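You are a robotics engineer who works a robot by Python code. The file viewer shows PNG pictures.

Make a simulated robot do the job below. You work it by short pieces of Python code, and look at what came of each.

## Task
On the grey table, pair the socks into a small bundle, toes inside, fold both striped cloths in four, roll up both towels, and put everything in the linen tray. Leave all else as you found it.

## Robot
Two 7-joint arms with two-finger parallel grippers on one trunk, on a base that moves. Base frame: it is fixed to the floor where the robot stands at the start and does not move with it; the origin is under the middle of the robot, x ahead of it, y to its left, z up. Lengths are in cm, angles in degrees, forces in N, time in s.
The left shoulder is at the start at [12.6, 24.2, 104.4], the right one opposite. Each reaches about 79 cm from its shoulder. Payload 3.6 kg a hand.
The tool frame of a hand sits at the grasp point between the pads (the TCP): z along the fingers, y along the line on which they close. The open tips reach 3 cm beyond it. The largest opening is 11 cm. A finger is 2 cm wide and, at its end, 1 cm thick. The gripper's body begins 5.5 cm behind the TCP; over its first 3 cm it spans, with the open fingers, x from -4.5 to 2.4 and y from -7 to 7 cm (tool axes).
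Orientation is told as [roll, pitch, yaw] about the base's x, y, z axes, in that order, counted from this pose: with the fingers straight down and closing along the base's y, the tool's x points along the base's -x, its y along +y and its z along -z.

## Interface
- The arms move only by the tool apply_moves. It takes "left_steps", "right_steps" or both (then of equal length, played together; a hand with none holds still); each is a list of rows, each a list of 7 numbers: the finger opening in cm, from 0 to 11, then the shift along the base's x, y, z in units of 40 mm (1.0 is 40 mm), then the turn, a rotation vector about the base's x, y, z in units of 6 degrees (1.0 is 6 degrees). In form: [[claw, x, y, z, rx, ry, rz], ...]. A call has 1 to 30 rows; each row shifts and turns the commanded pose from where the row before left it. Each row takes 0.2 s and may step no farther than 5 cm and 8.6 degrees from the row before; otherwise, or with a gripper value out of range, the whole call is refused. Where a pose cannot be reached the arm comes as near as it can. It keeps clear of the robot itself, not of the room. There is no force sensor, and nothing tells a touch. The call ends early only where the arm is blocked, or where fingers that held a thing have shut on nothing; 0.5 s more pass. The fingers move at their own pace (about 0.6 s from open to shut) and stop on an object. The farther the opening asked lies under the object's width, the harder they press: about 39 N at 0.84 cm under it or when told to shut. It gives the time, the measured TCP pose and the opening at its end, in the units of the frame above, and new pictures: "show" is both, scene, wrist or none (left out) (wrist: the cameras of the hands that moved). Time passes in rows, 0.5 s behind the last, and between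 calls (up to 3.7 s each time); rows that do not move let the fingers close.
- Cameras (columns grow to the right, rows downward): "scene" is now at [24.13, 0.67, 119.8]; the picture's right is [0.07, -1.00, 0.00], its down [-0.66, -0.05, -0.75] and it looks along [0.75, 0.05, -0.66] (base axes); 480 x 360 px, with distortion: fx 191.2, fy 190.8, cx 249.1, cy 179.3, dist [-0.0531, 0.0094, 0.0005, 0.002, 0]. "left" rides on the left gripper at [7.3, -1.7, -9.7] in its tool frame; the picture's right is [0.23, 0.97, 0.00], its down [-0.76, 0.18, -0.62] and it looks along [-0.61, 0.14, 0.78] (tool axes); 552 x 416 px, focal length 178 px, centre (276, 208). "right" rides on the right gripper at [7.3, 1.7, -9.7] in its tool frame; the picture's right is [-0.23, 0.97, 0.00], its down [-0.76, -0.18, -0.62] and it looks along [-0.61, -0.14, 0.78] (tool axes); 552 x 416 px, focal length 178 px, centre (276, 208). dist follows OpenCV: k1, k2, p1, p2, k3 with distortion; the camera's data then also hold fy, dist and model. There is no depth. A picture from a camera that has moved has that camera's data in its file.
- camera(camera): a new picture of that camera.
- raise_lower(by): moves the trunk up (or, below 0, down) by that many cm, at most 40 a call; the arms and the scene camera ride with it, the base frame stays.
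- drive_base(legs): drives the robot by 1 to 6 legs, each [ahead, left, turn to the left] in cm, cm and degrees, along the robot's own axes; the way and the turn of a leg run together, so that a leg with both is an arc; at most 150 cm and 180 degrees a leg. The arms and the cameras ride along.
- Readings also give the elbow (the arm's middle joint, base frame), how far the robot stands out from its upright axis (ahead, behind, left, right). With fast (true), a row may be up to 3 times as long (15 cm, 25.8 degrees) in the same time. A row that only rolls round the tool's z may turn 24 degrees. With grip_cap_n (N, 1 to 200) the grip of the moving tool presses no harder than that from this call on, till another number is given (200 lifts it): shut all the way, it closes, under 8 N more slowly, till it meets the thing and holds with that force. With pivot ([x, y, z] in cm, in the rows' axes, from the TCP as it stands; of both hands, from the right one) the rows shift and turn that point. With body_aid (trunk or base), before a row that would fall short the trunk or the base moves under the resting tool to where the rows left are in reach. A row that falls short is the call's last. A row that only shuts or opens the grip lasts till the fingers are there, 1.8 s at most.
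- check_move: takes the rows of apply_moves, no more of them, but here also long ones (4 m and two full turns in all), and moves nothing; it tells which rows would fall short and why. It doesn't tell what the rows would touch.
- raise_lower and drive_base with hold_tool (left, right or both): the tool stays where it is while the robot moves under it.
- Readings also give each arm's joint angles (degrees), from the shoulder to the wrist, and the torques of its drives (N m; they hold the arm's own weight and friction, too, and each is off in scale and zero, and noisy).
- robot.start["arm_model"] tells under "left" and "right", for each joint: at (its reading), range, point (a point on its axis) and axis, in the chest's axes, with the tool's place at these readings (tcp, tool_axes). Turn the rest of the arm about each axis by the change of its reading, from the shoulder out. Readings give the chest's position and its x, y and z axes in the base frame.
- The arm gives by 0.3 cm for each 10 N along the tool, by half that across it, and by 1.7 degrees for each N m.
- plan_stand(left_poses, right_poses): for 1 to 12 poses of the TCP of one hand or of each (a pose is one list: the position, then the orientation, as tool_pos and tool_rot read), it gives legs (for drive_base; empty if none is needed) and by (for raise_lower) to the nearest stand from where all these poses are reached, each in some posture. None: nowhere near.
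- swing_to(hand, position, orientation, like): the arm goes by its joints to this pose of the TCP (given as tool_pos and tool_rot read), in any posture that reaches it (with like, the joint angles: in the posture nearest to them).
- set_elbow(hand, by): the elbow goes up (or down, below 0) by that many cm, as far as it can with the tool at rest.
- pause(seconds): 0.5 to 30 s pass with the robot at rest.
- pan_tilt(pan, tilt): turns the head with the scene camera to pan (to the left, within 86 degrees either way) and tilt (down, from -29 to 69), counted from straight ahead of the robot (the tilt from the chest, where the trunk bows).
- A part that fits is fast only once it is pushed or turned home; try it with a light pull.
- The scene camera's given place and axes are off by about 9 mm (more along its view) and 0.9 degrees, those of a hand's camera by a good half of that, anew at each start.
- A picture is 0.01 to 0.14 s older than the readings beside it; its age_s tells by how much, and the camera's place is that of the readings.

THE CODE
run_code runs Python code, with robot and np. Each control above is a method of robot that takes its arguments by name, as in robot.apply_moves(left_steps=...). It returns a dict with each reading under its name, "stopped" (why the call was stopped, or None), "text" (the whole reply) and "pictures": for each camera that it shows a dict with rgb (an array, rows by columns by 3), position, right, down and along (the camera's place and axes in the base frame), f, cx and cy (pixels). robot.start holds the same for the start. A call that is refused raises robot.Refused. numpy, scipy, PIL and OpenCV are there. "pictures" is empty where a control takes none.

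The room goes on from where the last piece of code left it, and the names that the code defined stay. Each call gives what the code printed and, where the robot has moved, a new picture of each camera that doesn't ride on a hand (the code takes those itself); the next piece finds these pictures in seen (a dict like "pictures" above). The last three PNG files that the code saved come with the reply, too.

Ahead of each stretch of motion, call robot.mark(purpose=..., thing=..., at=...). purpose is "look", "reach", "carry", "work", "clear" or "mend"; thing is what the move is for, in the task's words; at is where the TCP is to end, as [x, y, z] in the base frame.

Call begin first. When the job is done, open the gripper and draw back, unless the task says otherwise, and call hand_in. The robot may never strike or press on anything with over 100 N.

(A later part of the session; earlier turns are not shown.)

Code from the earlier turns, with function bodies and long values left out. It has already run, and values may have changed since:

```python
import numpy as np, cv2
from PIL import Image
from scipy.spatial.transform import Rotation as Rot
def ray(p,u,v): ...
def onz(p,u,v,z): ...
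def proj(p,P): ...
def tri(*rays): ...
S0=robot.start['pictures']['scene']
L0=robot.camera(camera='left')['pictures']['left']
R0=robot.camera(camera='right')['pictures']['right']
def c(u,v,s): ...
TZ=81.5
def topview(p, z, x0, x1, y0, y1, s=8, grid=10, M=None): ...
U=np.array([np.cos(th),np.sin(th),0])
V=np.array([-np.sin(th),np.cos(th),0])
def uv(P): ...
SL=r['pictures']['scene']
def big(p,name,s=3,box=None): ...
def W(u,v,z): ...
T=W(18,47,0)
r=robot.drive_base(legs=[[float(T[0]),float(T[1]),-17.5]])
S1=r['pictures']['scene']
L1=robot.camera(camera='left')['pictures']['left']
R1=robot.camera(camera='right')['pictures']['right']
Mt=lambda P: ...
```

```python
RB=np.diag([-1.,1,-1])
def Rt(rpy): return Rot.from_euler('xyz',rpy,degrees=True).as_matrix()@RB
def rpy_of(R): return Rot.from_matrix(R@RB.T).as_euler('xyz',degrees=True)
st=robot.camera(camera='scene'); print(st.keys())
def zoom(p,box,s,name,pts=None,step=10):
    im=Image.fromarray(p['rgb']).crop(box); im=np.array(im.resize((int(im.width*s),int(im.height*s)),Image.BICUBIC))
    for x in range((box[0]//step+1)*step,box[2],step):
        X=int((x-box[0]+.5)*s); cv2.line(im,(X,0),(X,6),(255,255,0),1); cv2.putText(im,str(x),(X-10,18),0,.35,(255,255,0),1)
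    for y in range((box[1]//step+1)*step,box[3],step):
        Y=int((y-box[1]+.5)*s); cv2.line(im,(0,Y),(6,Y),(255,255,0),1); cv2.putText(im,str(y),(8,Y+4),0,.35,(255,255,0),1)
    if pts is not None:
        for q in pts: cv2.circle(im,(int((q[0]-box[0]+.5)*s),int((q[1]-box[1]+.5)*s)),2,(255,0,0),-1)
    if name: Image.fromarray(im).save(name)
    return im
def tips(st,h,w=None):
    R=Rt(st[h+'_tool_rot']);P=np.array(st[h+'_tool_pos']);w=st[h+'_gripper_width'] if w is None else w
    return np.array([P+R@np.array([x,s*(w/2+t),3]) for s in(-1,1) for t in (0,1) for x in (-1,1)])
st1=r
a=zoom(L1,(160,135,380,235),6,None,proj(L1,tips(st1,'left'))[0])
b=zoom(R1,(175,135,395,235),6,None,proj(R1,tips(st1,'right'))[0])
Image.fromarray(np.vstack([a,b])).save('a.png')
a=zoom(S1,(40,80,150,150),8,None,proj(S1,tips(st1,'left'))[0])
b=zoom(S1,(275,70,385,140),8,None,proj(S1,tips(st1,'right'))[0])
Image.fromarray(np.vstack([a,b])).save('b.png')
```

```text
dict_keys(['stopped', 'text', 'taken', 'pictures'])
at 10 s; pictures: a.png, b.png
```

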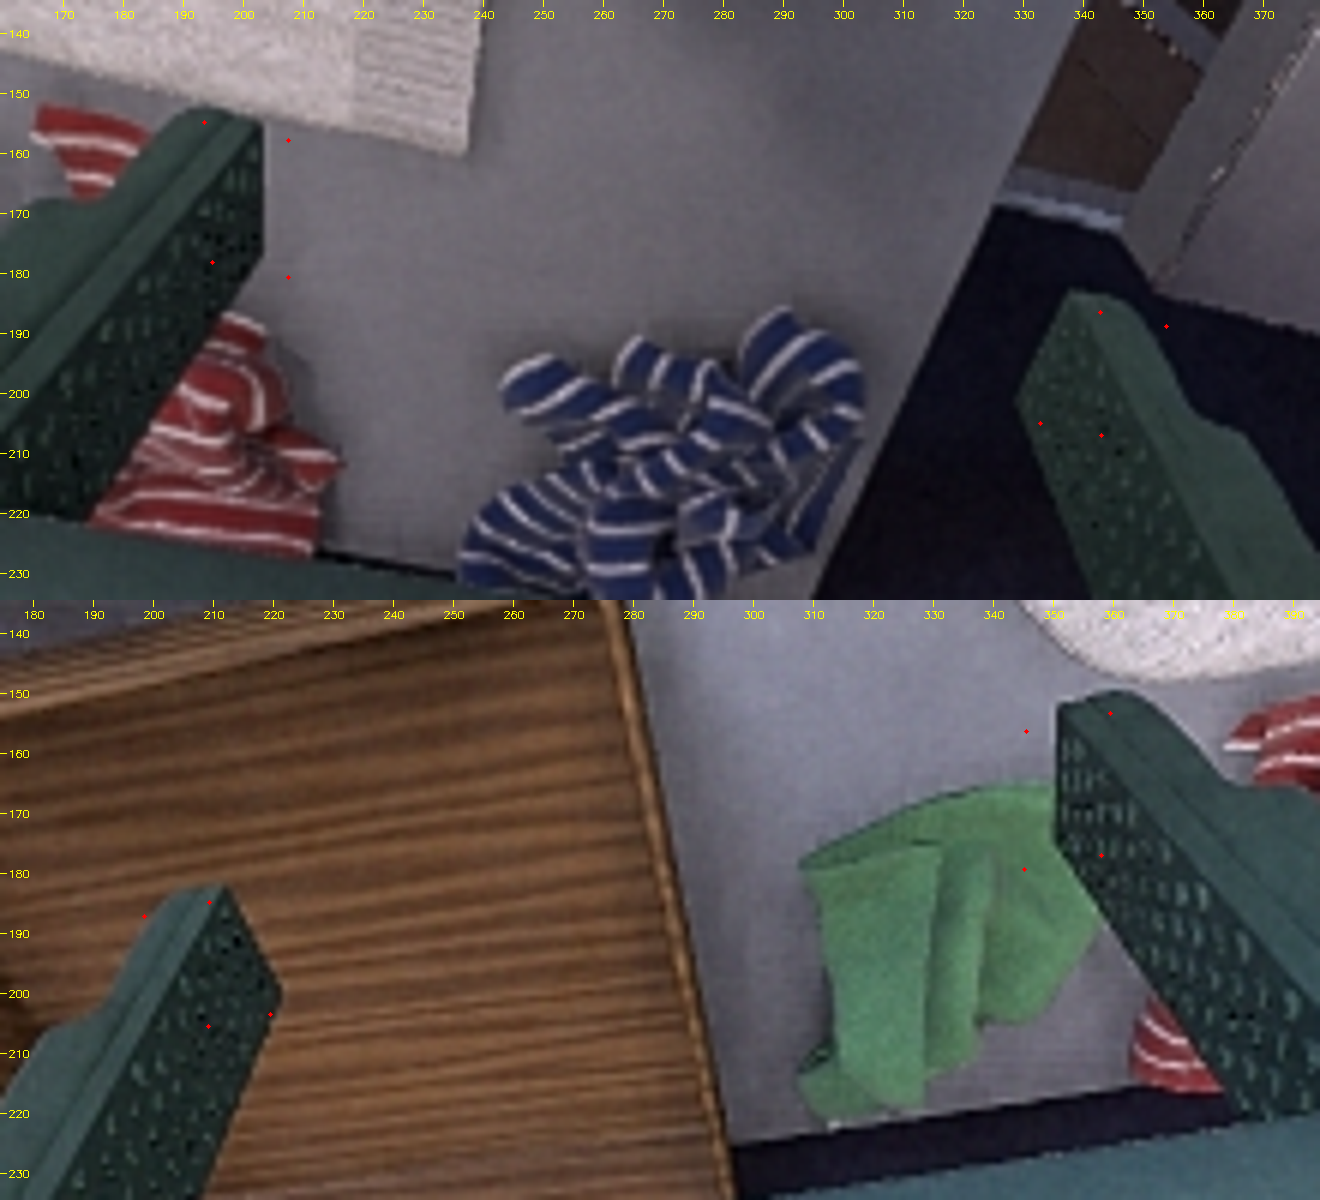

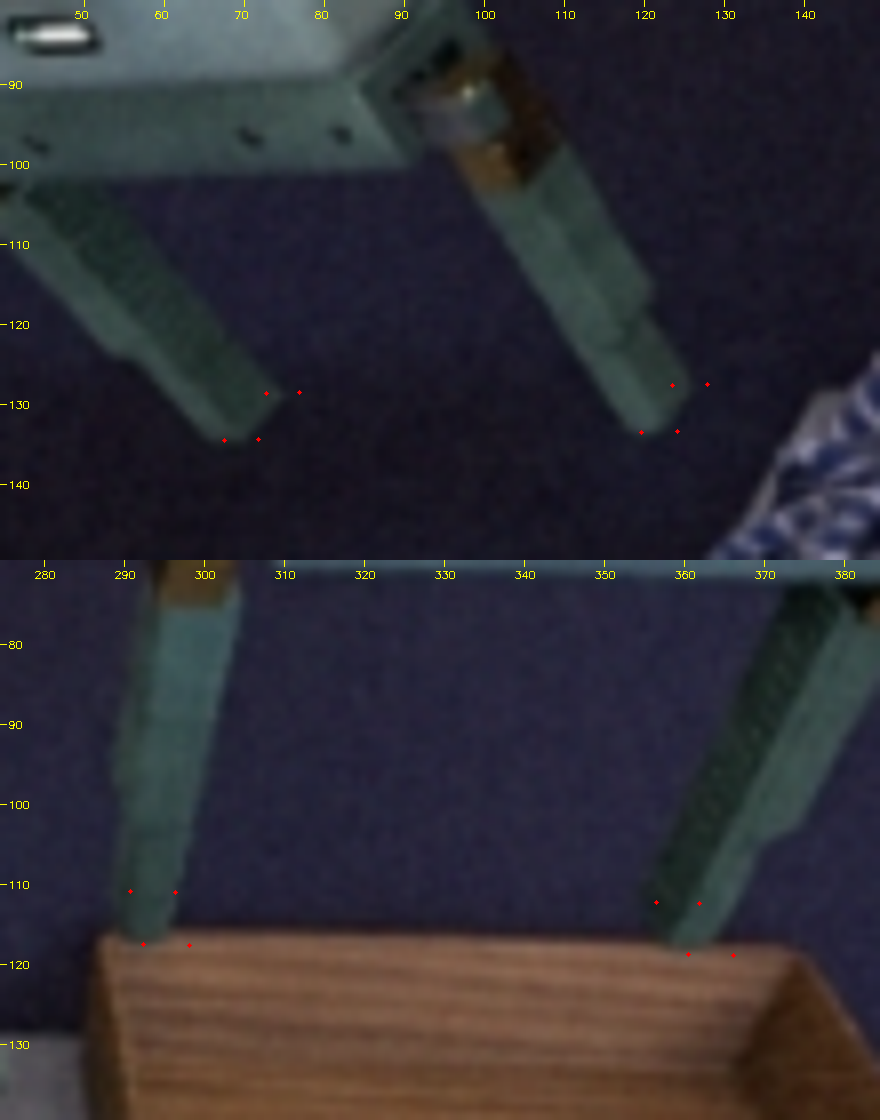

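```python
from scipy.optimize import least_squares
def fixcam(p,d):
    q=dict(p); A=np.stack([p['right'],p['down'],p['along']],1).astype(float)
    u_,_,vt=np.linalg.svd(A);A=u_@vt
    q['position']=np.array(p['position'])+A@d[:3]
    B=A@Rot.from_rotvec(np.radians(d[3:6])).as_matrix()
    q['right'],q['down'],q['along']=B.T
    return q
obs=[]
def add(p,cam,s,**k):
    for n,(a,b) in k.items(): obs.append((p,cam,n,np.array(c(a,b,s))))
add(S1,0,3,FR=(1354,842),c1n=(339,653),c1f=(364,590),c2n=(504,560),c2f=(519,509),t1a=(622,825),t1b=(668,794),t2a=(779,709),t2b=(819,685),TFL=(895,556),TFR=(1252,556),TBL=(862,350))
add(L1,1,2,c1n=(656,160),c1f=(629,251),c2n=(483,251),c2f=(476,321))
add(R1,2,2,FR=(96,56),t2a=(646,67),t2b=(608,112),c2n=(942,188),c2f=(916,264),TFL=(552,246),TFR=(255,330))
add(S0,0,3,FR=(1098,783),c1n=(345,417),c2n=(480,397),c2f=(513,375),t1a=(432,545),t1b=(476,541),t2a=(599,518),t2b=(640,513),TFL=(742,420),TFR=(1095,493),TBL=(828,315))
add(L0,1,2,t1a=(545,436),t1b=(498,437)); add(R0,2,2,FR=(445,245))
names=sorted(set(o[2] for o in obs))
X0={n:tri(*[ray(o[0],*o[3]) for o in obs if o[2]==n])[0] for n in names}
def tp(st,h,x,y): return np.array(st[h+'_tool_pos'])+Rt(st[h+'_tool_rot'])@np.array([x,y,3])
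known=[(L1,1,tp(st1,'left',1,-5.5),(203.3,154.5)),(L1,1,tp(st1,'left',-1,-5.5),(203.3,177.5)),(L1,1,tp(st1,'left',1,5.5),(338,183)),(L1,1,tp(st1,'left',-1,5.5),(328.6,201)),
(R1,2,tp(st1,'right',1,5.5),(350.7,151.7)),(R1,2,tp(st1,'right',-1,5.5),(350.5,175)),(R1,2,tp(st1,'right',1,-5.5),(212,182)),(R1,2,tp(st1,'right',-1,-5.5),(221.7,200.5))]
knownS=[(S1,0,tp(st1,'left',-1,5.5),(74.8,129)),(S1,0,tp(st1,'left',1,5.5),(69.8,134.7)),(S1,0,tp(st1,'left',1,-5.5),(117.8,133.7)),(S1,0,tp(st1,'right',1,5.5),(295.5,117.3)),(S1,0,tp(st1,'right',1,-5.5),(357.5,118))]
def res(x):
    D=x[:18].reshape(3,6);tz=x[18];P=dict(zip(names,x[19:].reshape(-1,3)));r_=[]
    for p,cam,n,q in obs: r_+=list((proj(fixcam(p,D[cam]),P[n])[0][0]-q)/0.8)
    for p,cam,X,q in known: r_+=list((proj(fixcam(p,D[cam]),X)[0][0]-q)/0.7)
    for p,cam,X,q in knownS: r_+=list((proj(fixcam(p,D[cam]),X)[0][0]-q)/1.5)
    r_+=list(D[0]/[.5,.5,.8,.55,.55,.55])+list((D[1:]/[.3,.3,.45,.35,.35,.35]).ravel())
    r_.append((P['FR'][2]-tz)/.1)
    for n in names:
        if n[0] in 'ct': r_.append((P[n][2]-tz-.4)/.25)
    r_+= [(P['TFL'][2]-P['TFR'][2])/.1,(P['TFL'][2]-P['TBL'][2])/.1]
    return np.array(r_)
x0=np.concatenate([np.zeros(18),[81],np.concatenate([X0[n] for n in names])])
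sol=least_squares(res,x0,loss='soft_l1')
D=sol.x[:18].reshape(3,6);print(D.round(2),sol.x[18],np.sqrt(np.linalg.inv(sol.jac.T@sol.jac)[18,18]))
print(res(sol.x).round(1))
for n,P in zip(names,sol.x[19:].reshape(-1,3)): print(n,uv(P))
```

```text
[[ 0.02 -0.2  -0.22 -0.65  0.41  0.27]
 [ 0.25  0.26 -0.12 -0.19  0.35  0.32]
 [-0.02  0.23  0.23 -0.15 -0.93 -0.13]] 80.09261012395193 0.1606982464444013
[ 0.2 -0.6  0.2 -0.2  0.5 -0.8  0.5  0.5  0.5 -0.5 -0.5 -0.1  0.1  0.2
  0.5 -0.4  0.1 -0.2  2.   2.1 -0.1 -0.2  0.5 -0.1  0.1  0.1  0.4 -0.3
  0.1  0.2  0.8  0.1 -0.1 -0.3 -0.  -0.  -0.2  0.   0.3  0.1 -0.2 -0.7
  0.4  2.5 -0.7  0.4 -0.4  0.7 -0.2  1.   0.5  0.7  0.9 -0.  -0.8  0.4
 -0.3 -0.2 -0.8 -0.1 -0.5 -0.  -3.2  1.2 -0.8  0.3 -0.6 -0.3 -1.   0.1
 -0.2  0.2 -0.1  0.6 -0.3 -0.1  0.4 -0.   0.1 -0.3 -0.2  0.6  0.1 -0.2
 -0.4  0.9 -0.  -1.   0.6 -0.1 -0.1 -0.7 -0.1 -0.5  0.1 -0.6  0.4 -0.4
  0.4 -0.2  0.  -0.4 -0.3 -1.2  0.7  0.5  0.8  0.9 -0.3 -0.5  1.   0.9
 -0.1  0.8  0.5 -0.4 -2.7 -0.4 -0.1 -0.1  0.4  0.6  0.5 -0.1 -0.4 -0.3
 -0.1  0.1  0.1]
FR [48.7 -8.9 80.1]
TBL [106.9  28.1  88.2]
TFL [72.6 28.9 88.2]
TFR [73.2 -6.7 88.2]
c1f [74.2 85.8 80.5]
c1n [66.4 85.3 80.6]
c2f [85.7 71.  80.6]
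c2n [77.8 70.8 80.6]
t1a [50.7 54.2 80.5]
t1b [53.2 50.4 80.4]
t2a [61.  40.4 80.4]
t2b [63.4 36.5 80.5]
at 10 s; pictures: none, as the robot has not moved
```

```python
TZ=80.1
CI={'scene':0,'left':1,'right':2}
RT=np.stack([U,V,[0,0,1.]],1)   # table -> base
def totab(p):
    q=dict(p)
    for k in('position','right','down','along'): q[k]=RT.T@np.array(p[k])
    return q
def cal(p,cam): return totab(fixcam(p,D[CI[cam]]))
PIC={}
def pic(cam):
    p=cal(robot.camera(camera=cam)['pictures'][cam],cam);PIC[cam]=p;return p
def H(yaw=0,tilt=0,az=0):
    # fingers down, closing along v turned by yaw; then the fingers lean so that they point toward azimuth az (0 = +u, 90 = +v)
    a=np.radians(az); ax=np.array([np.sin(a),-np.cos(a),0])
    return Rot.from_rotvec(ax*np.radians(tilt)).as_matrix()@Rot.from_euler('z',yaw,degrees=True).as_matrix()@RB
ST=st1;cur={};grip={'left':11.,'right':11.}
def meas(h,st=None):
    st=st or ST
    return RT.T@np.array(st[h+'_tool_pos']), RT.T@Rt(st[h+'_tool_rot'])
def sync():
    for h in('left','right'): cur[h]=meas(h)
sync()
# arm model
AM=robot.start['arm_model']
def fk(h,q,st=None):
    st=st or ST; m=AM[h]; R=np.eye(3);t=np.zeros(3);pts=[];axs=[]
    for i in range(7):
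        p=R@np.array(m['point'][i])+t;a=R@np.array(m['axis'][i]);a/=np.linalg.norm(a);pts.append(p);axs.append(a)
        Q=Rot.from_rotvec(a*np.radians(q[i]-m['at'][i])).as_matrix();R=Q@R;t=Q@(t-p)+p
    C=RT.T@np.array(st['chest axes']).T;o=RT.T@np.array(st['chest position'])
    tcp=C@(R@np.array(m['tcp'])+t)+o;Ro=C@R@np.array(m['tool_axes']).T
    pts=np.array(pts)@C.T+o;axs=np.array(axs)@C.T
    J=np.vstack([np.cross(axs,tcp-pts).T,axs.T])
    return tcp,Ro,pts,J
for h in('left','right'):
    f=fk(h,ST[h+'_joint angles']);print(f[0].round(2),meas(h)[0].round(2),np.degrees(Rot.from_matrix(f[1]@meas(h)[1].T).magnitude()),f[2].round(1))
from scipy.interpolate import PchipInterpolator
from scipy.spatial.transform import Slerp
def K(p=None,R=None,g=None,tip=None):
    return dict(p=None if p is None else np.array(p,float),R=R,g=g,tip=None if tip is None else np.array(tip,float))
def sample(keys,h):
    # keys: list of (rows, left K or None, right K or None); paths are splined on the fingertip point
    i=1 if h=='left' else 2
    R=cur[h][1];t=[0];P=[cur[h][0]+3*R[:,2]];Rs=[R];G=[grip[h]]
    idx=[k for k in keys if k[i] is not None]
    if not idx: return None
    T=0
    for k in keys:
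        T+=k[0];w=k[i]
        if isinstance(w,str): continue   # '~' : pass through
        w=w or K()
        R=Rs[-1] if w['R'] is None else w['R']
        p=w['tip'] if w['tip'] is not None else (w['p']+3*R[:,2] if w['p'] is not None else P[-1])
        t.append(T);P.append(p);Rs.append(R);G.append(G[-1] if w['g'] is None else w['g'])
    ts=np.arange(1,T+1)
    P=np.array(P)
    if len(t)>2:
        from scipy.interpolate import CubicHermiteSpline
        pc=PchipInterpolator(t,P);d=pc.derivative()(t);d[0]=0.6*(P[1]-P[0])/t[1];d[-1]=0.5*(P[-1]-P[-2])/(t[-1]-t[-2])
        Ps=CubicHermiteSpline(t,P,d)(ts)
    else:
        s=ts/T;s=0.5*s+0.5*(3*s*s-2*s**3);Ps=P[0]+s[:,None]*(P[1]-P[0])
    RR=Slerp(t,Rot.from_matrix(np.array(Rs)))(ts).as_matrix()
    return Ps-3*RR[:,:,2],RR,np.interp(ts,t,G)
def torows(h,S):
    p0,R0=cur[h];rows=[]
    for p,R,g in zip(*S):
        d=RT@(p-p0)/4;w=RT@Rot.from_matrix(R@R0.T).as_rotvec(degrees=True)/6
        rows.append([float(np.clip(g,0,11))]+[float(x) for x in d]+[float(x) for x in w]);p0,R0=p,R
    return rows
def desc(h,st=None):
    p,R=meas(h,st);st=st or ST
    return '%s tip %s z%s y%s w %.2f q %s'%(h[0],(p+3*R[:,2]).round(2),R[:,2].round(2),R[:,1].round(2),st[h+'_gripper_width'],np.round(st[h+'_joint angles']).astype(int).tolist())
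LOG=[]
def play(SS,check=False,quiet=False,**kw):
    global ST
    rows={h:torows(h,S) for h,S in SS.items() if S is not None}
    n=len(next(iter(rows.values())))
    mx=max(np.linalg.norm(np.array(r_)[:,1:4],axis=1).max()*4 for r_ in rows.values());mr=max(np.linalg.norm(np.array(r_)[:,4:],axis=1).max()*6 for r_ in rows.values())
    if check:
        k=int(np.ceil(n/30));idx=sorted(set(list(range(k-1,n,k))+[n-1]))[-30:]
        rr={h+'_steps':torows(h,[a[idx] for a in S]) for h,S in SS.items() if S is not None}
        print('rows',n,'max step %.1f cm %.1f deg'%(mx,mr),robot.check_move(**rr)['text']);return
    lim=3 if kw.get('fast') else 1
    assert mx<=5*lim and mr<=(24 if kw.pop('roll',False) else 8.6*lim),(mx,mr)
    nc=int(np.ceil(n/30));cuts=np.linspace(0,n,nc+1).round().astype(int)
    for a,b in zip(cuts[:-1],cuts[1:]):
        ST=robot.apply_moves(**{h+'_steps':r_[a:b] for h,r_ in rows.items()},**kw);LOG.append(ST)
        for h in rows: cur[h]=(SS[h][0][b-1],SS[h][1][b-1]);grip[h]=float(SS[h][2][b-1])
        if ST['stopped']:
            print('STOPPED',ST['stopped']);print(ST['text']);sync();break
    if not quiet:
        for h in rows: print(desc(h),'err',(meas(h)[0]-cur[h][0]).round(2))
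    return ST['stopped']
def go(*keys,**kw): return play({h:sample(keys,h) for h in('left','right')},**kw)
def mark(purpose,thing,at): robot.mark(purpose=purpose,thing=thing,at=[float(x) for x in RT@np.array(at,float)])
def top(p,name=None,box=(45,112,-12,95),s=11,z=None,grid=10):
    im=topview(p,TZ+.3 if z is None else z,*box,s,grid)
    if name: Image.fromarray(im).save(name)
    return im
S=pic('scene');pic('left');pic('right')
Image.fromarray(np.hstack([top(PIC[k],None,(46,92,32,90),11,grid=5) for k in('scene','left')])).save('a.png')
```

```text
[ 73.69  76.79 110.76] [ 73.73  76.81 110.68] 0.11368647327268004 [[ 32.   60.9 118.8]
 [ 32.   67.7 118.8]
 [ 36.5  75.6 121. ]
 [ 49.4  92.6 126.5]
 [ 58.3  89.1 128. ]
 [ 73.5  76.8 129.8]
 [ 73.5  76.8 124.3]]
[ 70.52  29.88 116.6 ] [ 70.58  29.84 116.53] 0.10892593131702089 [[ 32.3  26.2 118.8]
 [ 32.3  19.4 118.8]
 [ 39.   14.2 122.9]
 [ 56.2   4.7 132.9]
 [ 62.3  11.9 134.7]
 [ 70.4  29.7 135.6]
 [ 70.4  29.8 130.1]]
at 10 s; pictures: a.png
```

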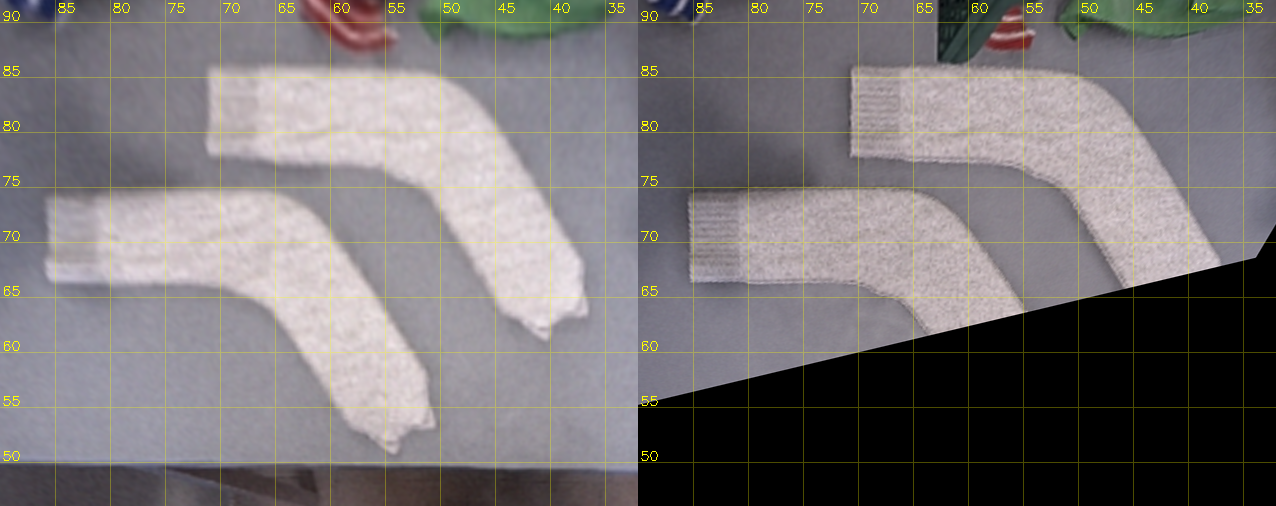

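```python
keys=[(8,K(tip=(72,79,93),R=H(0),g=6),K(tip=(63,47,96),R=H(-38),g=6)),(6,K(tip=(70.6,80.3,83),R=H(0),g=4.5),K(tip=(57.4,56.0,83),R=H(-55.6),g=4.5))]
go(*keys,check=True)
mark('reach','socks',(70.6,80.3,86))
go(*keys)
def wr(s=1.5):
    ims=[np.array(Image.fromarray(pic(h)['rgb']).crop((60,0,492,280)).resize((int(432*s),int(280*s)),Image.BICUBIC)) for h in('left','right')]
    Image.fromarray(np.hstack(ims)).save('w.png')
wr(1.7)
print(ST['text'])
```

```text
rows 14 max step 3.6 cm 4.8 deg every row is in reach
l tip [70.55 80.32 83.02] z[-0.01 -0.   -1.  ] y[-0.  1.  0.] w 4.49 q [91, 64, -106, 101, 106, -81, 62] err [-0.04  0.02  0.02]
r tip [57.42 56.   82.98] z[ 0. -0. -1.] y[ 0.82  0.57 -0.  ] w 4.49 q [88, -11, -106, 90, -128, 91, -47] err [ 0.01  0.01 -0.02]
time: 13.8
left_tool_pos: [91.64, 55.06, 86.02]
left_tool_rot: [0.0, 0.3, -17.5]
left_gripper_width: 4.49
left_joint angles: [91.2, 63.9, -106.1, 100.7, 105.8, -81.4, 61.8]
left_joint torques: [13.49, 0.52, 5.63, -0.55, -0.07, -0.11, -0.02]
left_elbow: [74.39, 75.5, 115.89]
right_tool_pos: [71.72, 35.9, 85.98]
right_tool_rot: [0.0, -0.2, -73.0]
right_gripper_width: 4.49
right_joint angles: [87.9, -11.3, -106.3, 90.4, -127.6, 90.8, -46.8]
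right_joint torques: [14.32, -0.21, 5.73, 1.95, -0.05, -0.19, -0.03]
right_elbow: [67.41, 8.3, 112.53]
left joints allow a turn about the tool's z of: [230.0, -110.0]
right joints allow a turn about the tool's z of: [240.0, -130.0]
trunk travel left (down, up): [-30.4, 45.9]
robot x, y, heading: [36.93, 33.82, -17.3]
stands out: [52.0, 30.0, 58.0, 30.0]
chest position: [42.06, 32.26, 118.99]
chest axes: [[0.9446, -0.2947, -0.1448], [0.2978, 0.9546, -0.0002], [0.1383, -0.0429, 0.9895]]
head pan, tilt: [0.0, 52.0]
at 14 s; pictures: scene, w.png
```

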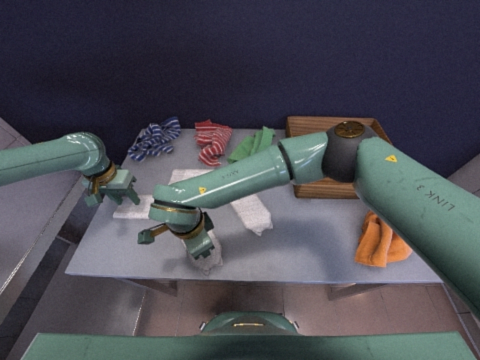

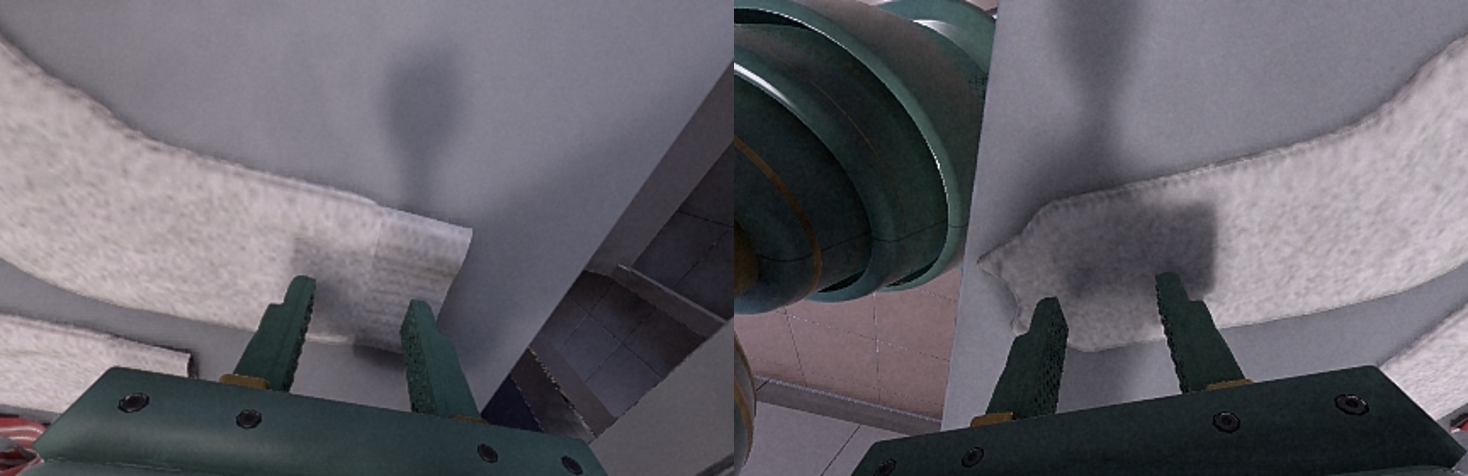

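```python
def force(h,a,b):
    J=fk(h,b[h+'_joint angles'],b)[3].copy();J[:3]/=100
    dt=np.array(b[h+'_joint torques'])-np.array(a[h+'_joint torques'])
    w=np.array([.3,.3,.2,.2,.1,.1,.1])
    return np.linalg.lstsq(J[:3].T/w[:,None],-dt/w,rcond=None)[0].round(1)
base=ST
for z in (80.9,80.3):
    go((3 if z>80.5 else 1,K(tip=(70.6,80.3,z)),K(tip=(57.4,56.0,z))))
    print(z,[force(h,base,ST) for h in('left','right')],ST['left_joint torques'],ST['right_joint torques'])
wr(1.7)
```

```text
l tip [70.56 80.28 80.91] z[-0.01 -0.   -1.  ] y[-0.  1.  0.] w 4.49 q [90, 62, -108, 99, 104, -77, 60] err [-0.03 -0.02  0.01]
r tip [57.38 56.02 80.91] z[ 0. -0. -1.] y[0.83 0.56 0.  ] w 4.49 q [85, -12, -108, 88, -129, 89, -46] err [-0.02  0.03  0.01]
80.9 [array([ 0.8, -0.3, -0.9]), array([0.1, 0.4, 0.4])] [13.64, 1.09, 5.52, -0.29, -0.1, -0.14, -0.04] [14.54, -0.66, 5.34, 1.76, 0.0, -0.08, -0.03]
l tip [70.59 80.29 80.56] z[-0. -0. -1.] y[-0.01  1.   -0.  ] w 4.49 q [89, 62, -108, 98, 103, -77, 60] err [-0.   -0.    0.26]
r tip [57.37 55.97 80.44] z[ 0. -0. -1.] y[0.83 0.56 0.  ] w 4.49 q [85, -12, -109, 88, -129, 88, -46] err [-0.04 -0.03  0.14]
80.3 [array([-1.3,  0.1,  5.7]), array([ 1.4, -0.1,  3.4])] [11.54, 0.29, 4.52, -0.95, -0.17, 0.01, -0.06] [13.18, -1.17, 4.63, 2.02, 0.18, -0.06, 0.0]
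at 16 s; pictures: scene, w.png
```

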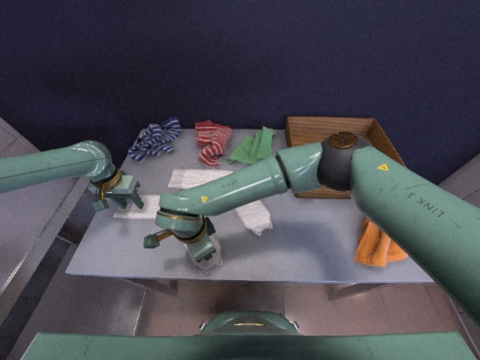

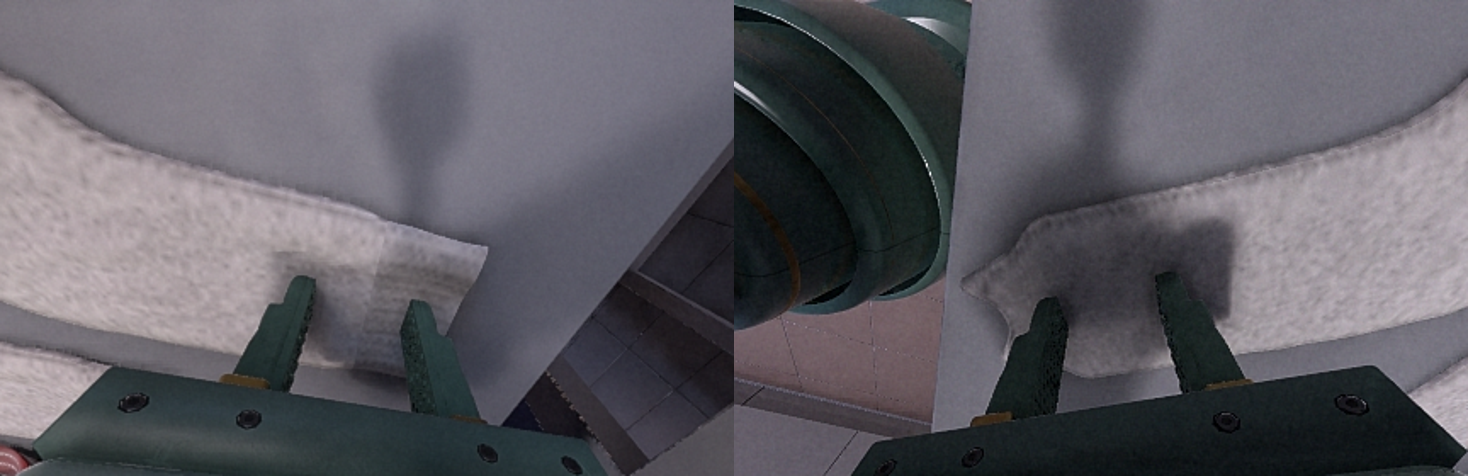

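```python
go((7,K(g=0),K(g=0)),(1,K(),K()))
wr(1.7);Image.open('w.png').save('w0.png')
mark('carry','socks',(81.5,66,84))
go((4,K(tip=(71.4,78.8,84.5)),K(tip=(59.2,55.4,84.5))))
wr(1.7);big(pic('scene'),'a.png',5,(70,130,310,300))
```

```text
l tip [70.59 80.18 80.58] z[ 0.01 -0.01 -1.  ] y[ 0.    1.   -0.01] w 0.75 q [89, 62, -108, 99, 102, -76, 60] err [-0.03 -0.11  0.28]
r tip [57.44 55.99 80.45] z[-0.  0. -1.] y[0.82 0.57 0.  ] w 0.32 q [85, -12, -108, 88, -129, 88, -47] err [ 0.04 -0.02  0.15]
l tip [71.33 78.76 84.54] z[-0. -0. -1.] y[-0.  1. -0.] w 0.32 q [94, 62, -107, 101, 108, -83, 64] err [-0.06 -0.03  0.04]
r tip [59.18 55.34 84.49] z[-0.  0. -1.] y[0.82 0.57 0.  ] w 0.32 q [90, -9, -105, 90, -125, 91, -50] err [-0.02 -0.07 -0.01]
at 25 s; pictures: scene, w0.png, w.png, a.png
```

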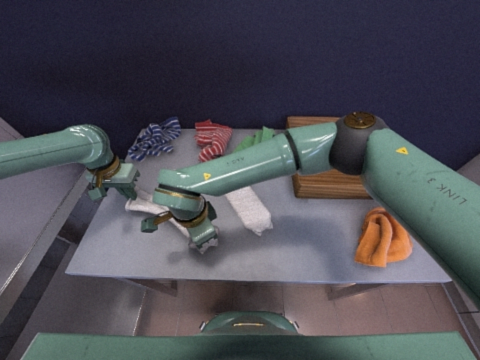

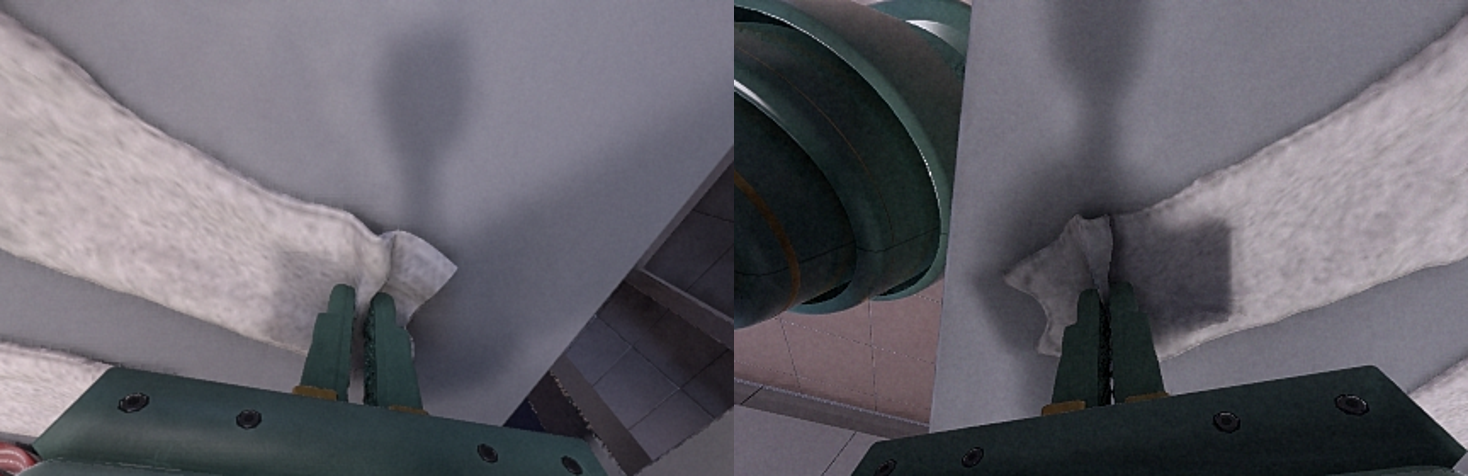

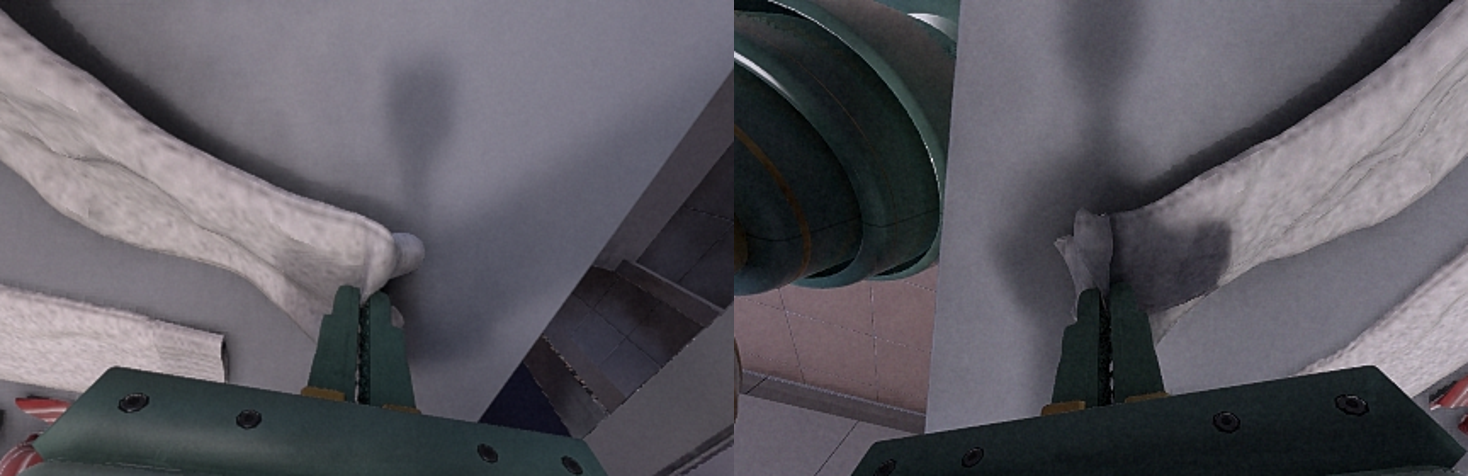

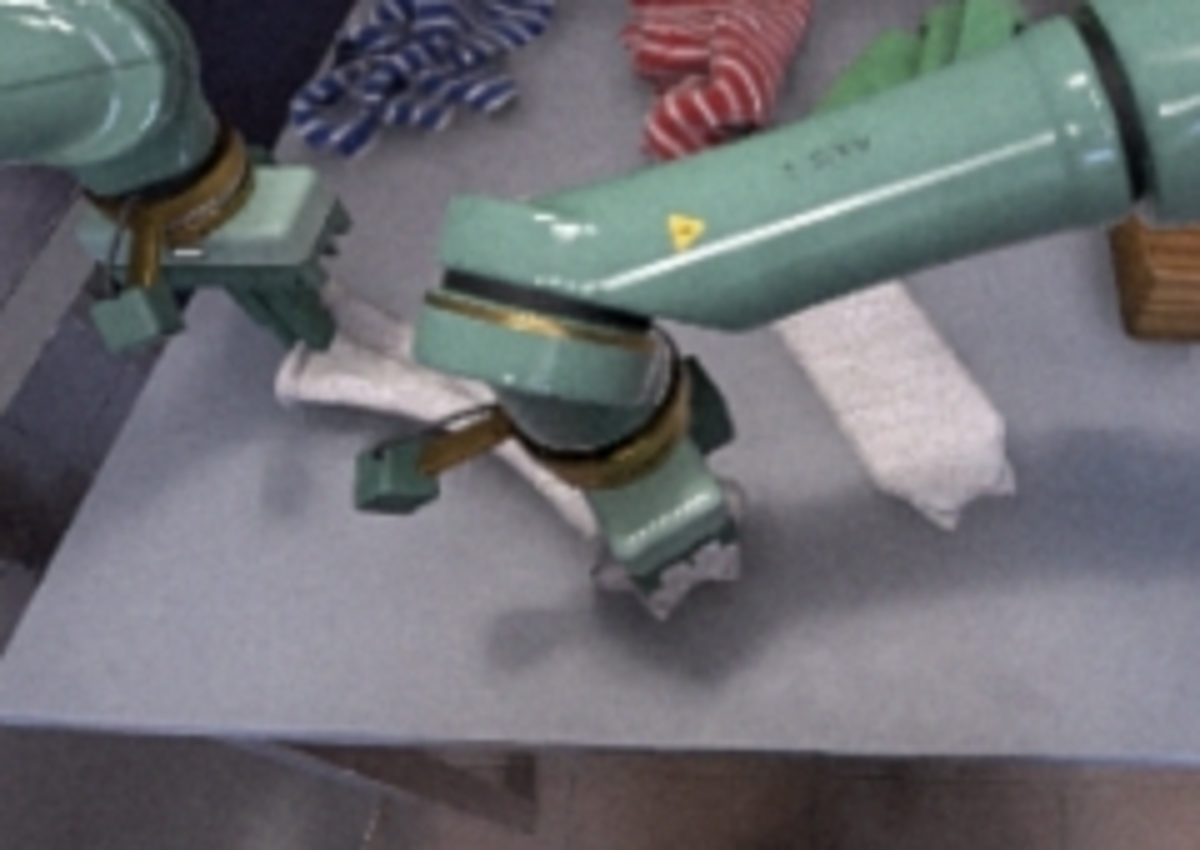

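```python
hd=np.array([.877,-.48,0]);ch=np.array([.48,.877,0])
TL=np.array([81.5,63.85,0]);TR=np.array([70.15,43.1,0]);Z=np.array([0,0,1.])
go((4,K(tip=(76,73.5,90)),K(tip=(63.9,50.6,90))),(5,K(tip=TL+4.5*hd+1.1*ch+89*Z),K(tip=TR+4.5*hd-1.1*ch+89*Z)))
wr(1.7);big(pic('scene'),'a.png',5,(100,100,340,270))
```

```text
l tip [85.92 62.6  89.06] z[-0. -0. -1.] y[-0.  1. -0.] w 0.32 q [96, 23, -102, 61, 122, -93, 65] err [-0.05 -0.05  0.06]
r tip [73.55 39.97 88.99] z[ 0. -0. -1.] y[0.83 0.56 0.  ] w 0.32 q [98, 15, -104, 90, -117, 90, -76] err [-0.02  0.01 -0.01]
at 29 s; pictures: scene, w.png, a.png
```

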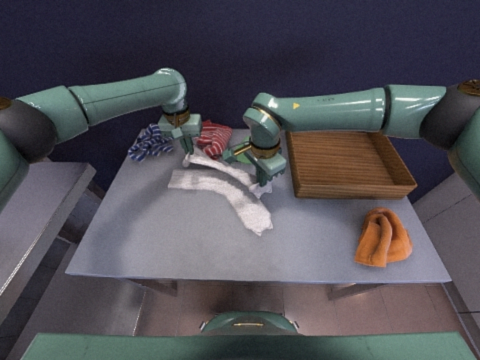

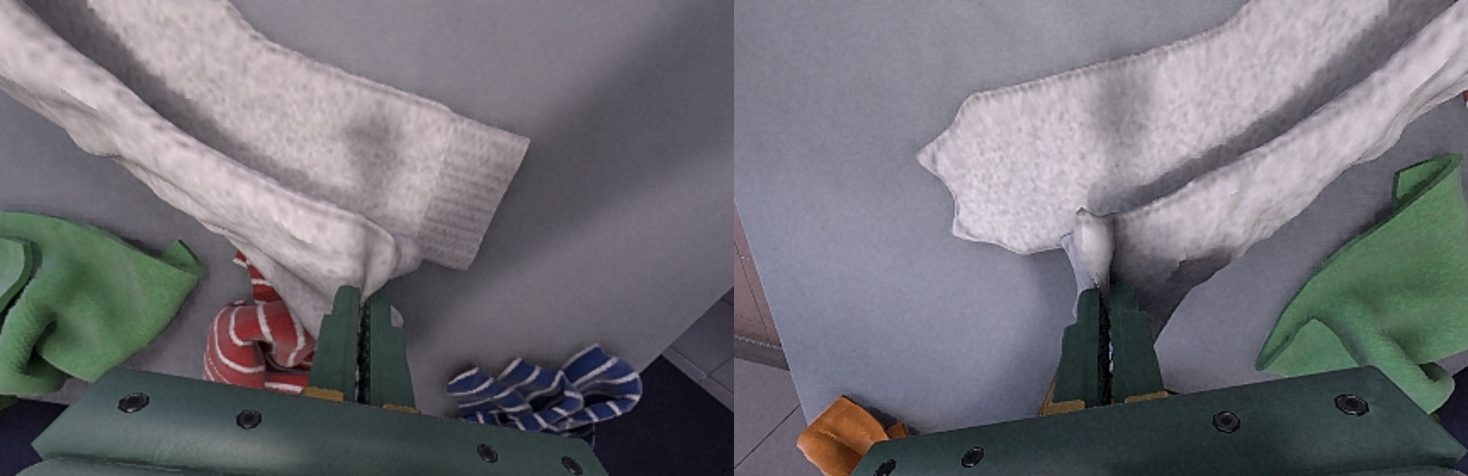

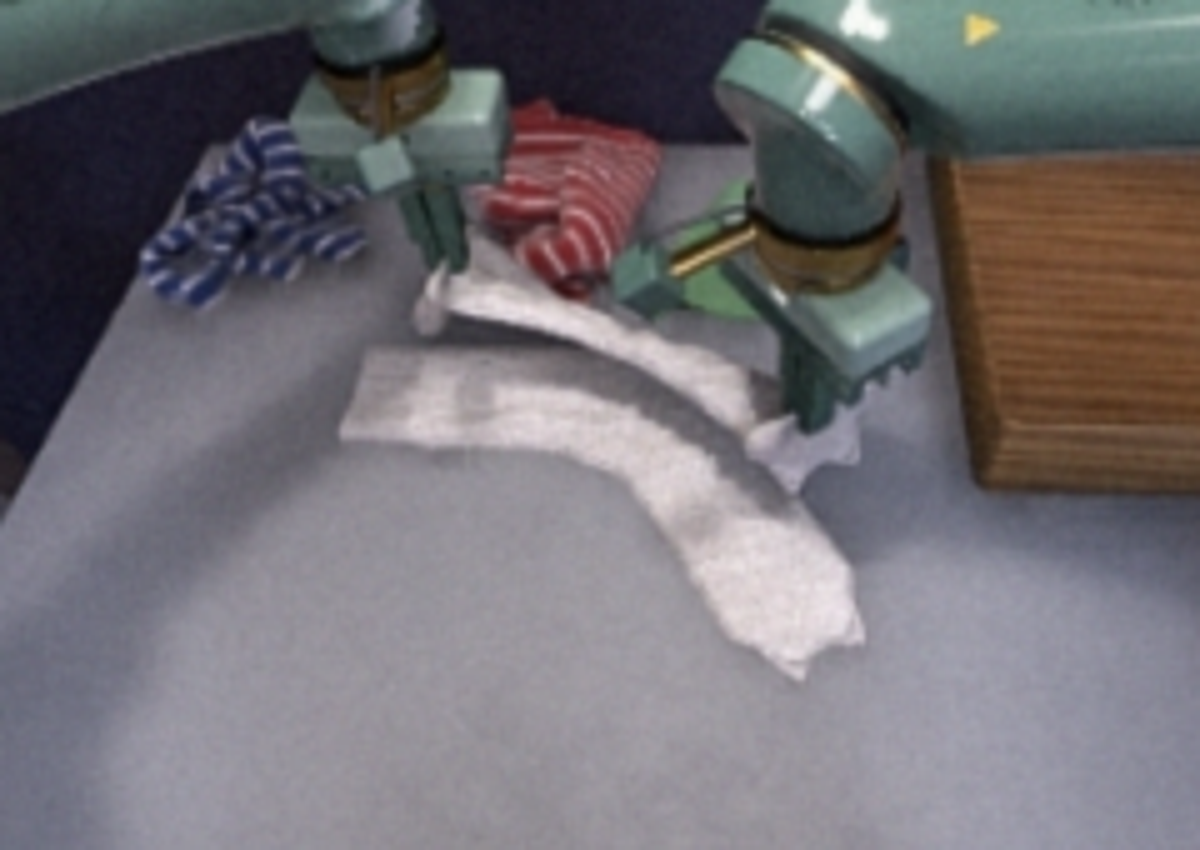

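```python
go((3,K(tip=TL+4.0*hd+1.4*ch+85*Z),K(tip=TR+4.0*hd-1.4*ch+85*Z)),(5,K(tip=TL+np.array([0,-0.3,81.8])),K(tip=TR+np.array([.3,.2,81.8]))))
wr(1.7);big(pic('scene'),'a.png',5,(100,100,340,270))
```

```text
l tip [81.44 63.44 81.81] z[-0. -0. -1.] y[-0.  1. -0.] w 0.32 q [91, 29, -106, 73, 113, -82, 68] err [-0.05 -0.1   0.01]
r tip [70.5  43.32 81.76] z[ 0. -0. -1.] y[ 0.83  0.56 -0.  ] w 0.32 q [90, 10, -107, 87, -122, 85, -68] err [ 0.04  0.03 -0.04]
at 32 s; pictures: scene, w.png, a.png
```

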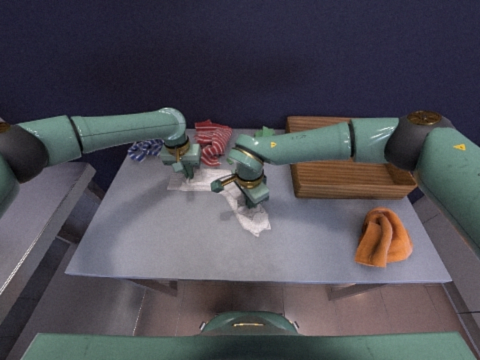

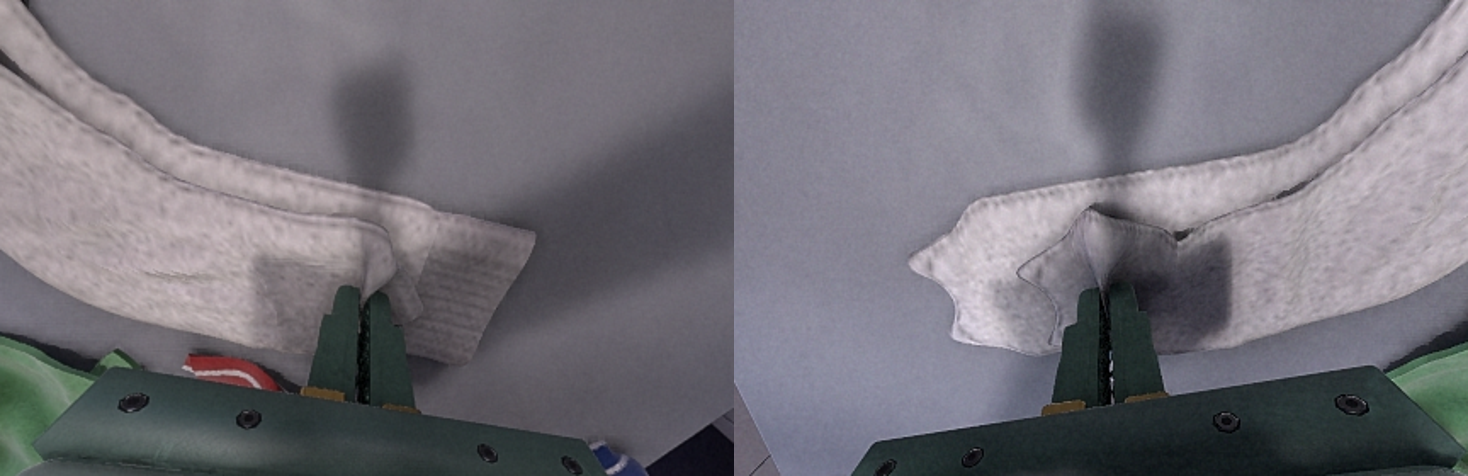

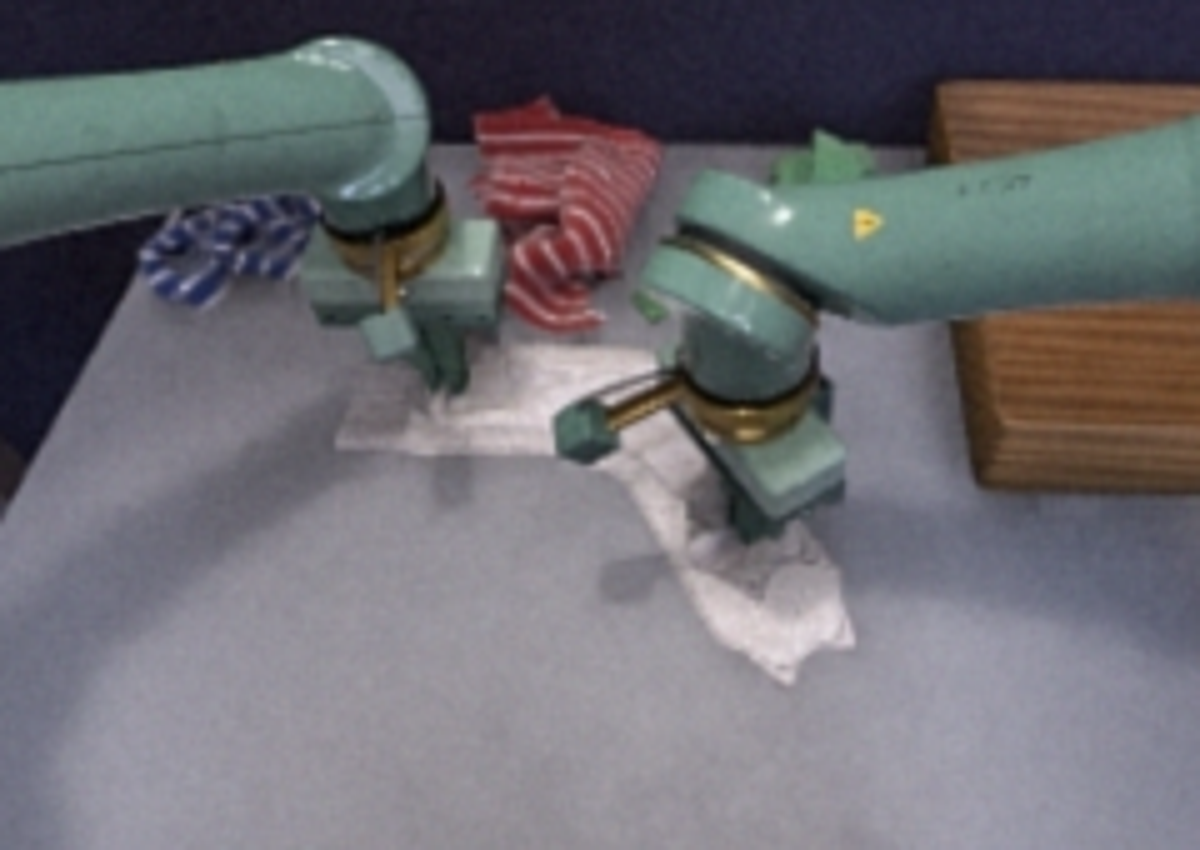

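```python
fd=np.array([-.825,-.565,0])
TL2=TL+np.array([-1.1,0.3,0]);TR2=TR+np.array([-.9,.9,0])
go((3,K(tip=TL2+80.95*Z),K(tip=TR2+80.85*Z)))
mark('clear','socks',(80,70,92))
go((7,K(tip=TL2+np.array([0,2.1,80.95]),g=4.4),K(tip=TR2+2.1*fd+80.85*Z,g=4.4)))
wr(1.7);big(pic('scene'),'a.png',5,(100,100,340,270))
```

```text
l tip [80.37 64.11 81.07] z[ 0. -0. -1.] y[-0.  1. -0.] w 0.32 q [90, 31, -107, 76, 111, -80, 69] err [-0.03 -0.03  0.12]
r tip [69.24 43.96 80.87] z[ 0. -0. -1.] y[ 0.83  0.56 -0.  ] w 0.32 q [89, 9, -108, 88, -124, 84, -65] err [-0.02 -0.03  0.02]
l tip [80.31 66.18 80.99] z[-0.   -0.01 -1.  ] y[-0.    1.   -0.01] w 4.38 q [90, 33, -106, 76, 111, -80, 67] err [-0.08 -0.06  0.04]
r tip [67.46 42.78 80.82] z[ 0. -0. -1.] y[0.83 0.56 0.  ] w 4.41 q [88, 12, -107, 94, -127, 85, -62] err [-0.07 -0.02 -0.03]
at 35 s; pictures: scene, w.png, a.png
```

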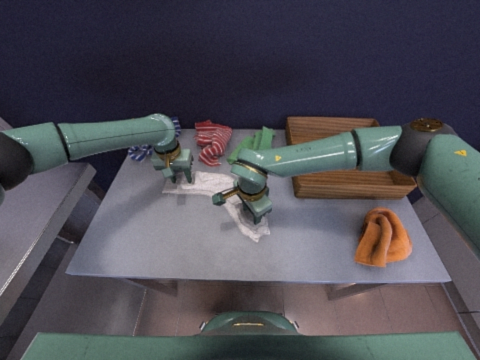

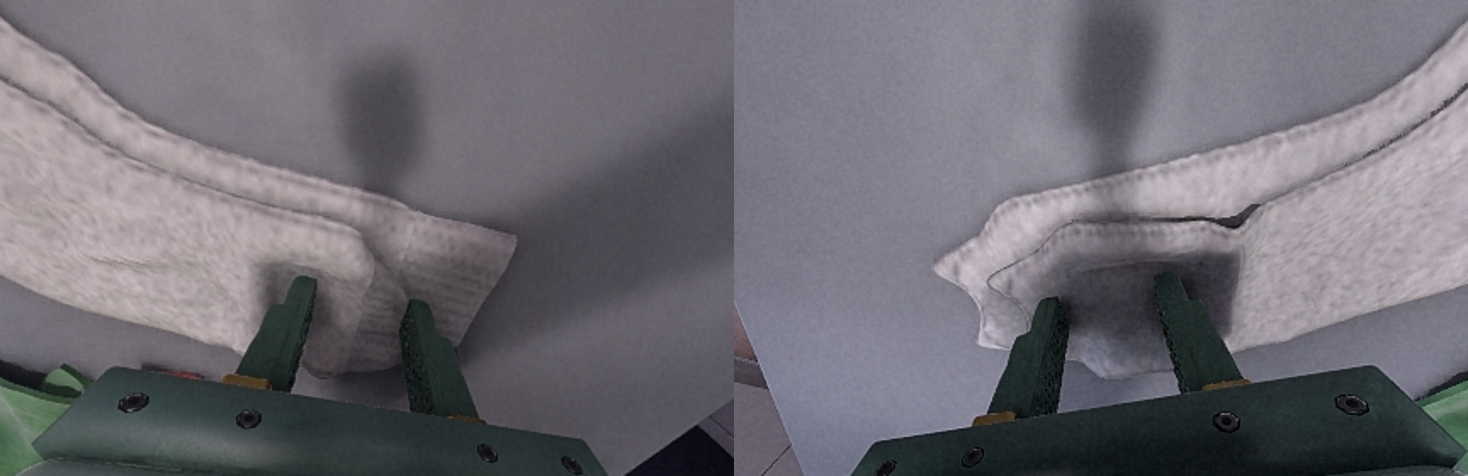

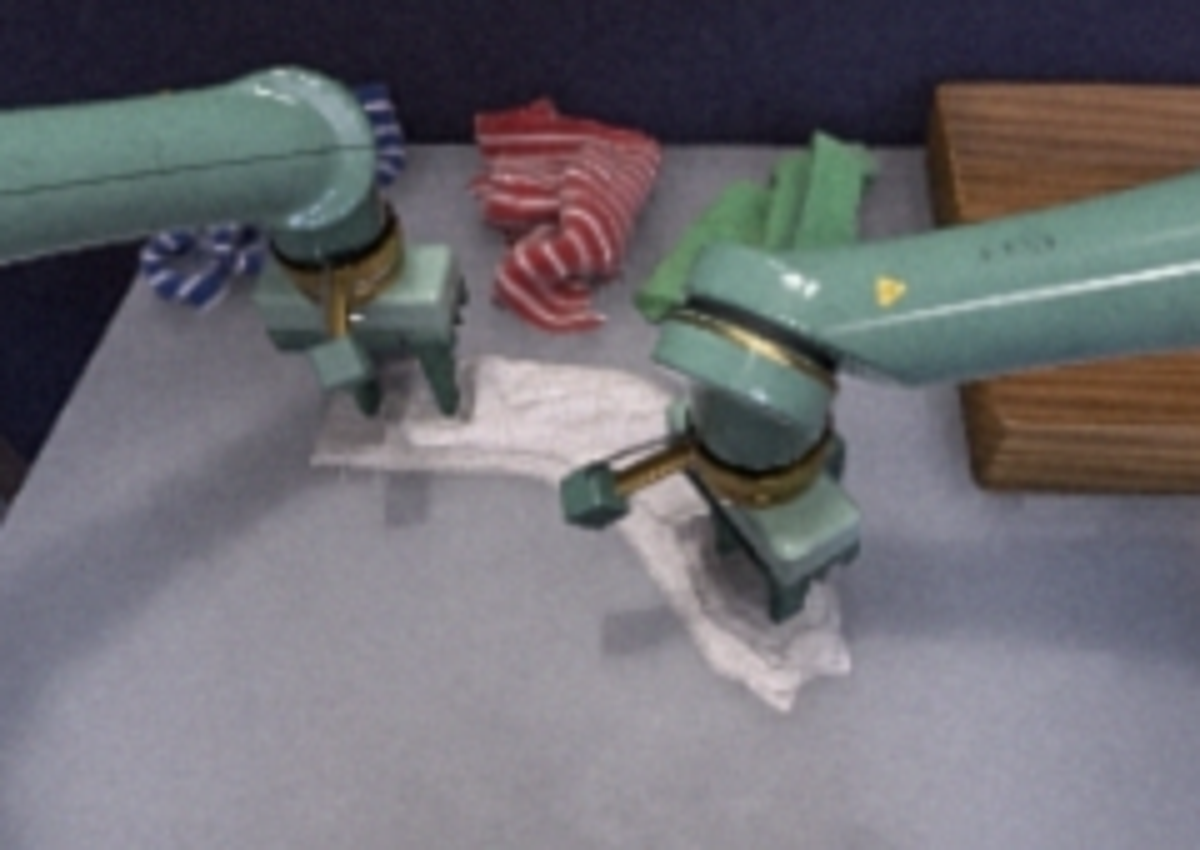

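```python
mark('reach','socks, toes',(63.5,40.5,86))
go((2,K(tip=cur['left'][0]-3*Z+2.5*Z),K(tip=cur['right'][0]-3*Z+2.2*Z)),(4,K(tip=(75,73,94)),K(tip=(64,40.5,84.5),g=6)))
wr(1.7)
S=pic('scene');Image.fromarray(np.hstack([top(PIC[k],None,(50,92,30,80),13,grid=5,z=80.7) for k in('scene','left')])).save('a.png')
top(PIC['right'],'b.png',(52,84,30,62),22,grid=2,z=80.6);
```

```text
l tip [75.   72.91 94.07] z[ 0. -0. -1.] y[ 0.  1. -0.] w 4.38 q [106, 53, -106, 99, 122, -96, 74] err [-0.   -0.08  0.07]
r tip [63.99 40.47 84.5 ] z[-0. -0. -1.] y[ 0.83  0.56 -0.  ] w 6.03 q [92, 18, -107, 108, -127, 88, -57] err [-0.01 -0.03  0.  ]
at 36 s; pictures: scene, w.png, a.png, b.png
```

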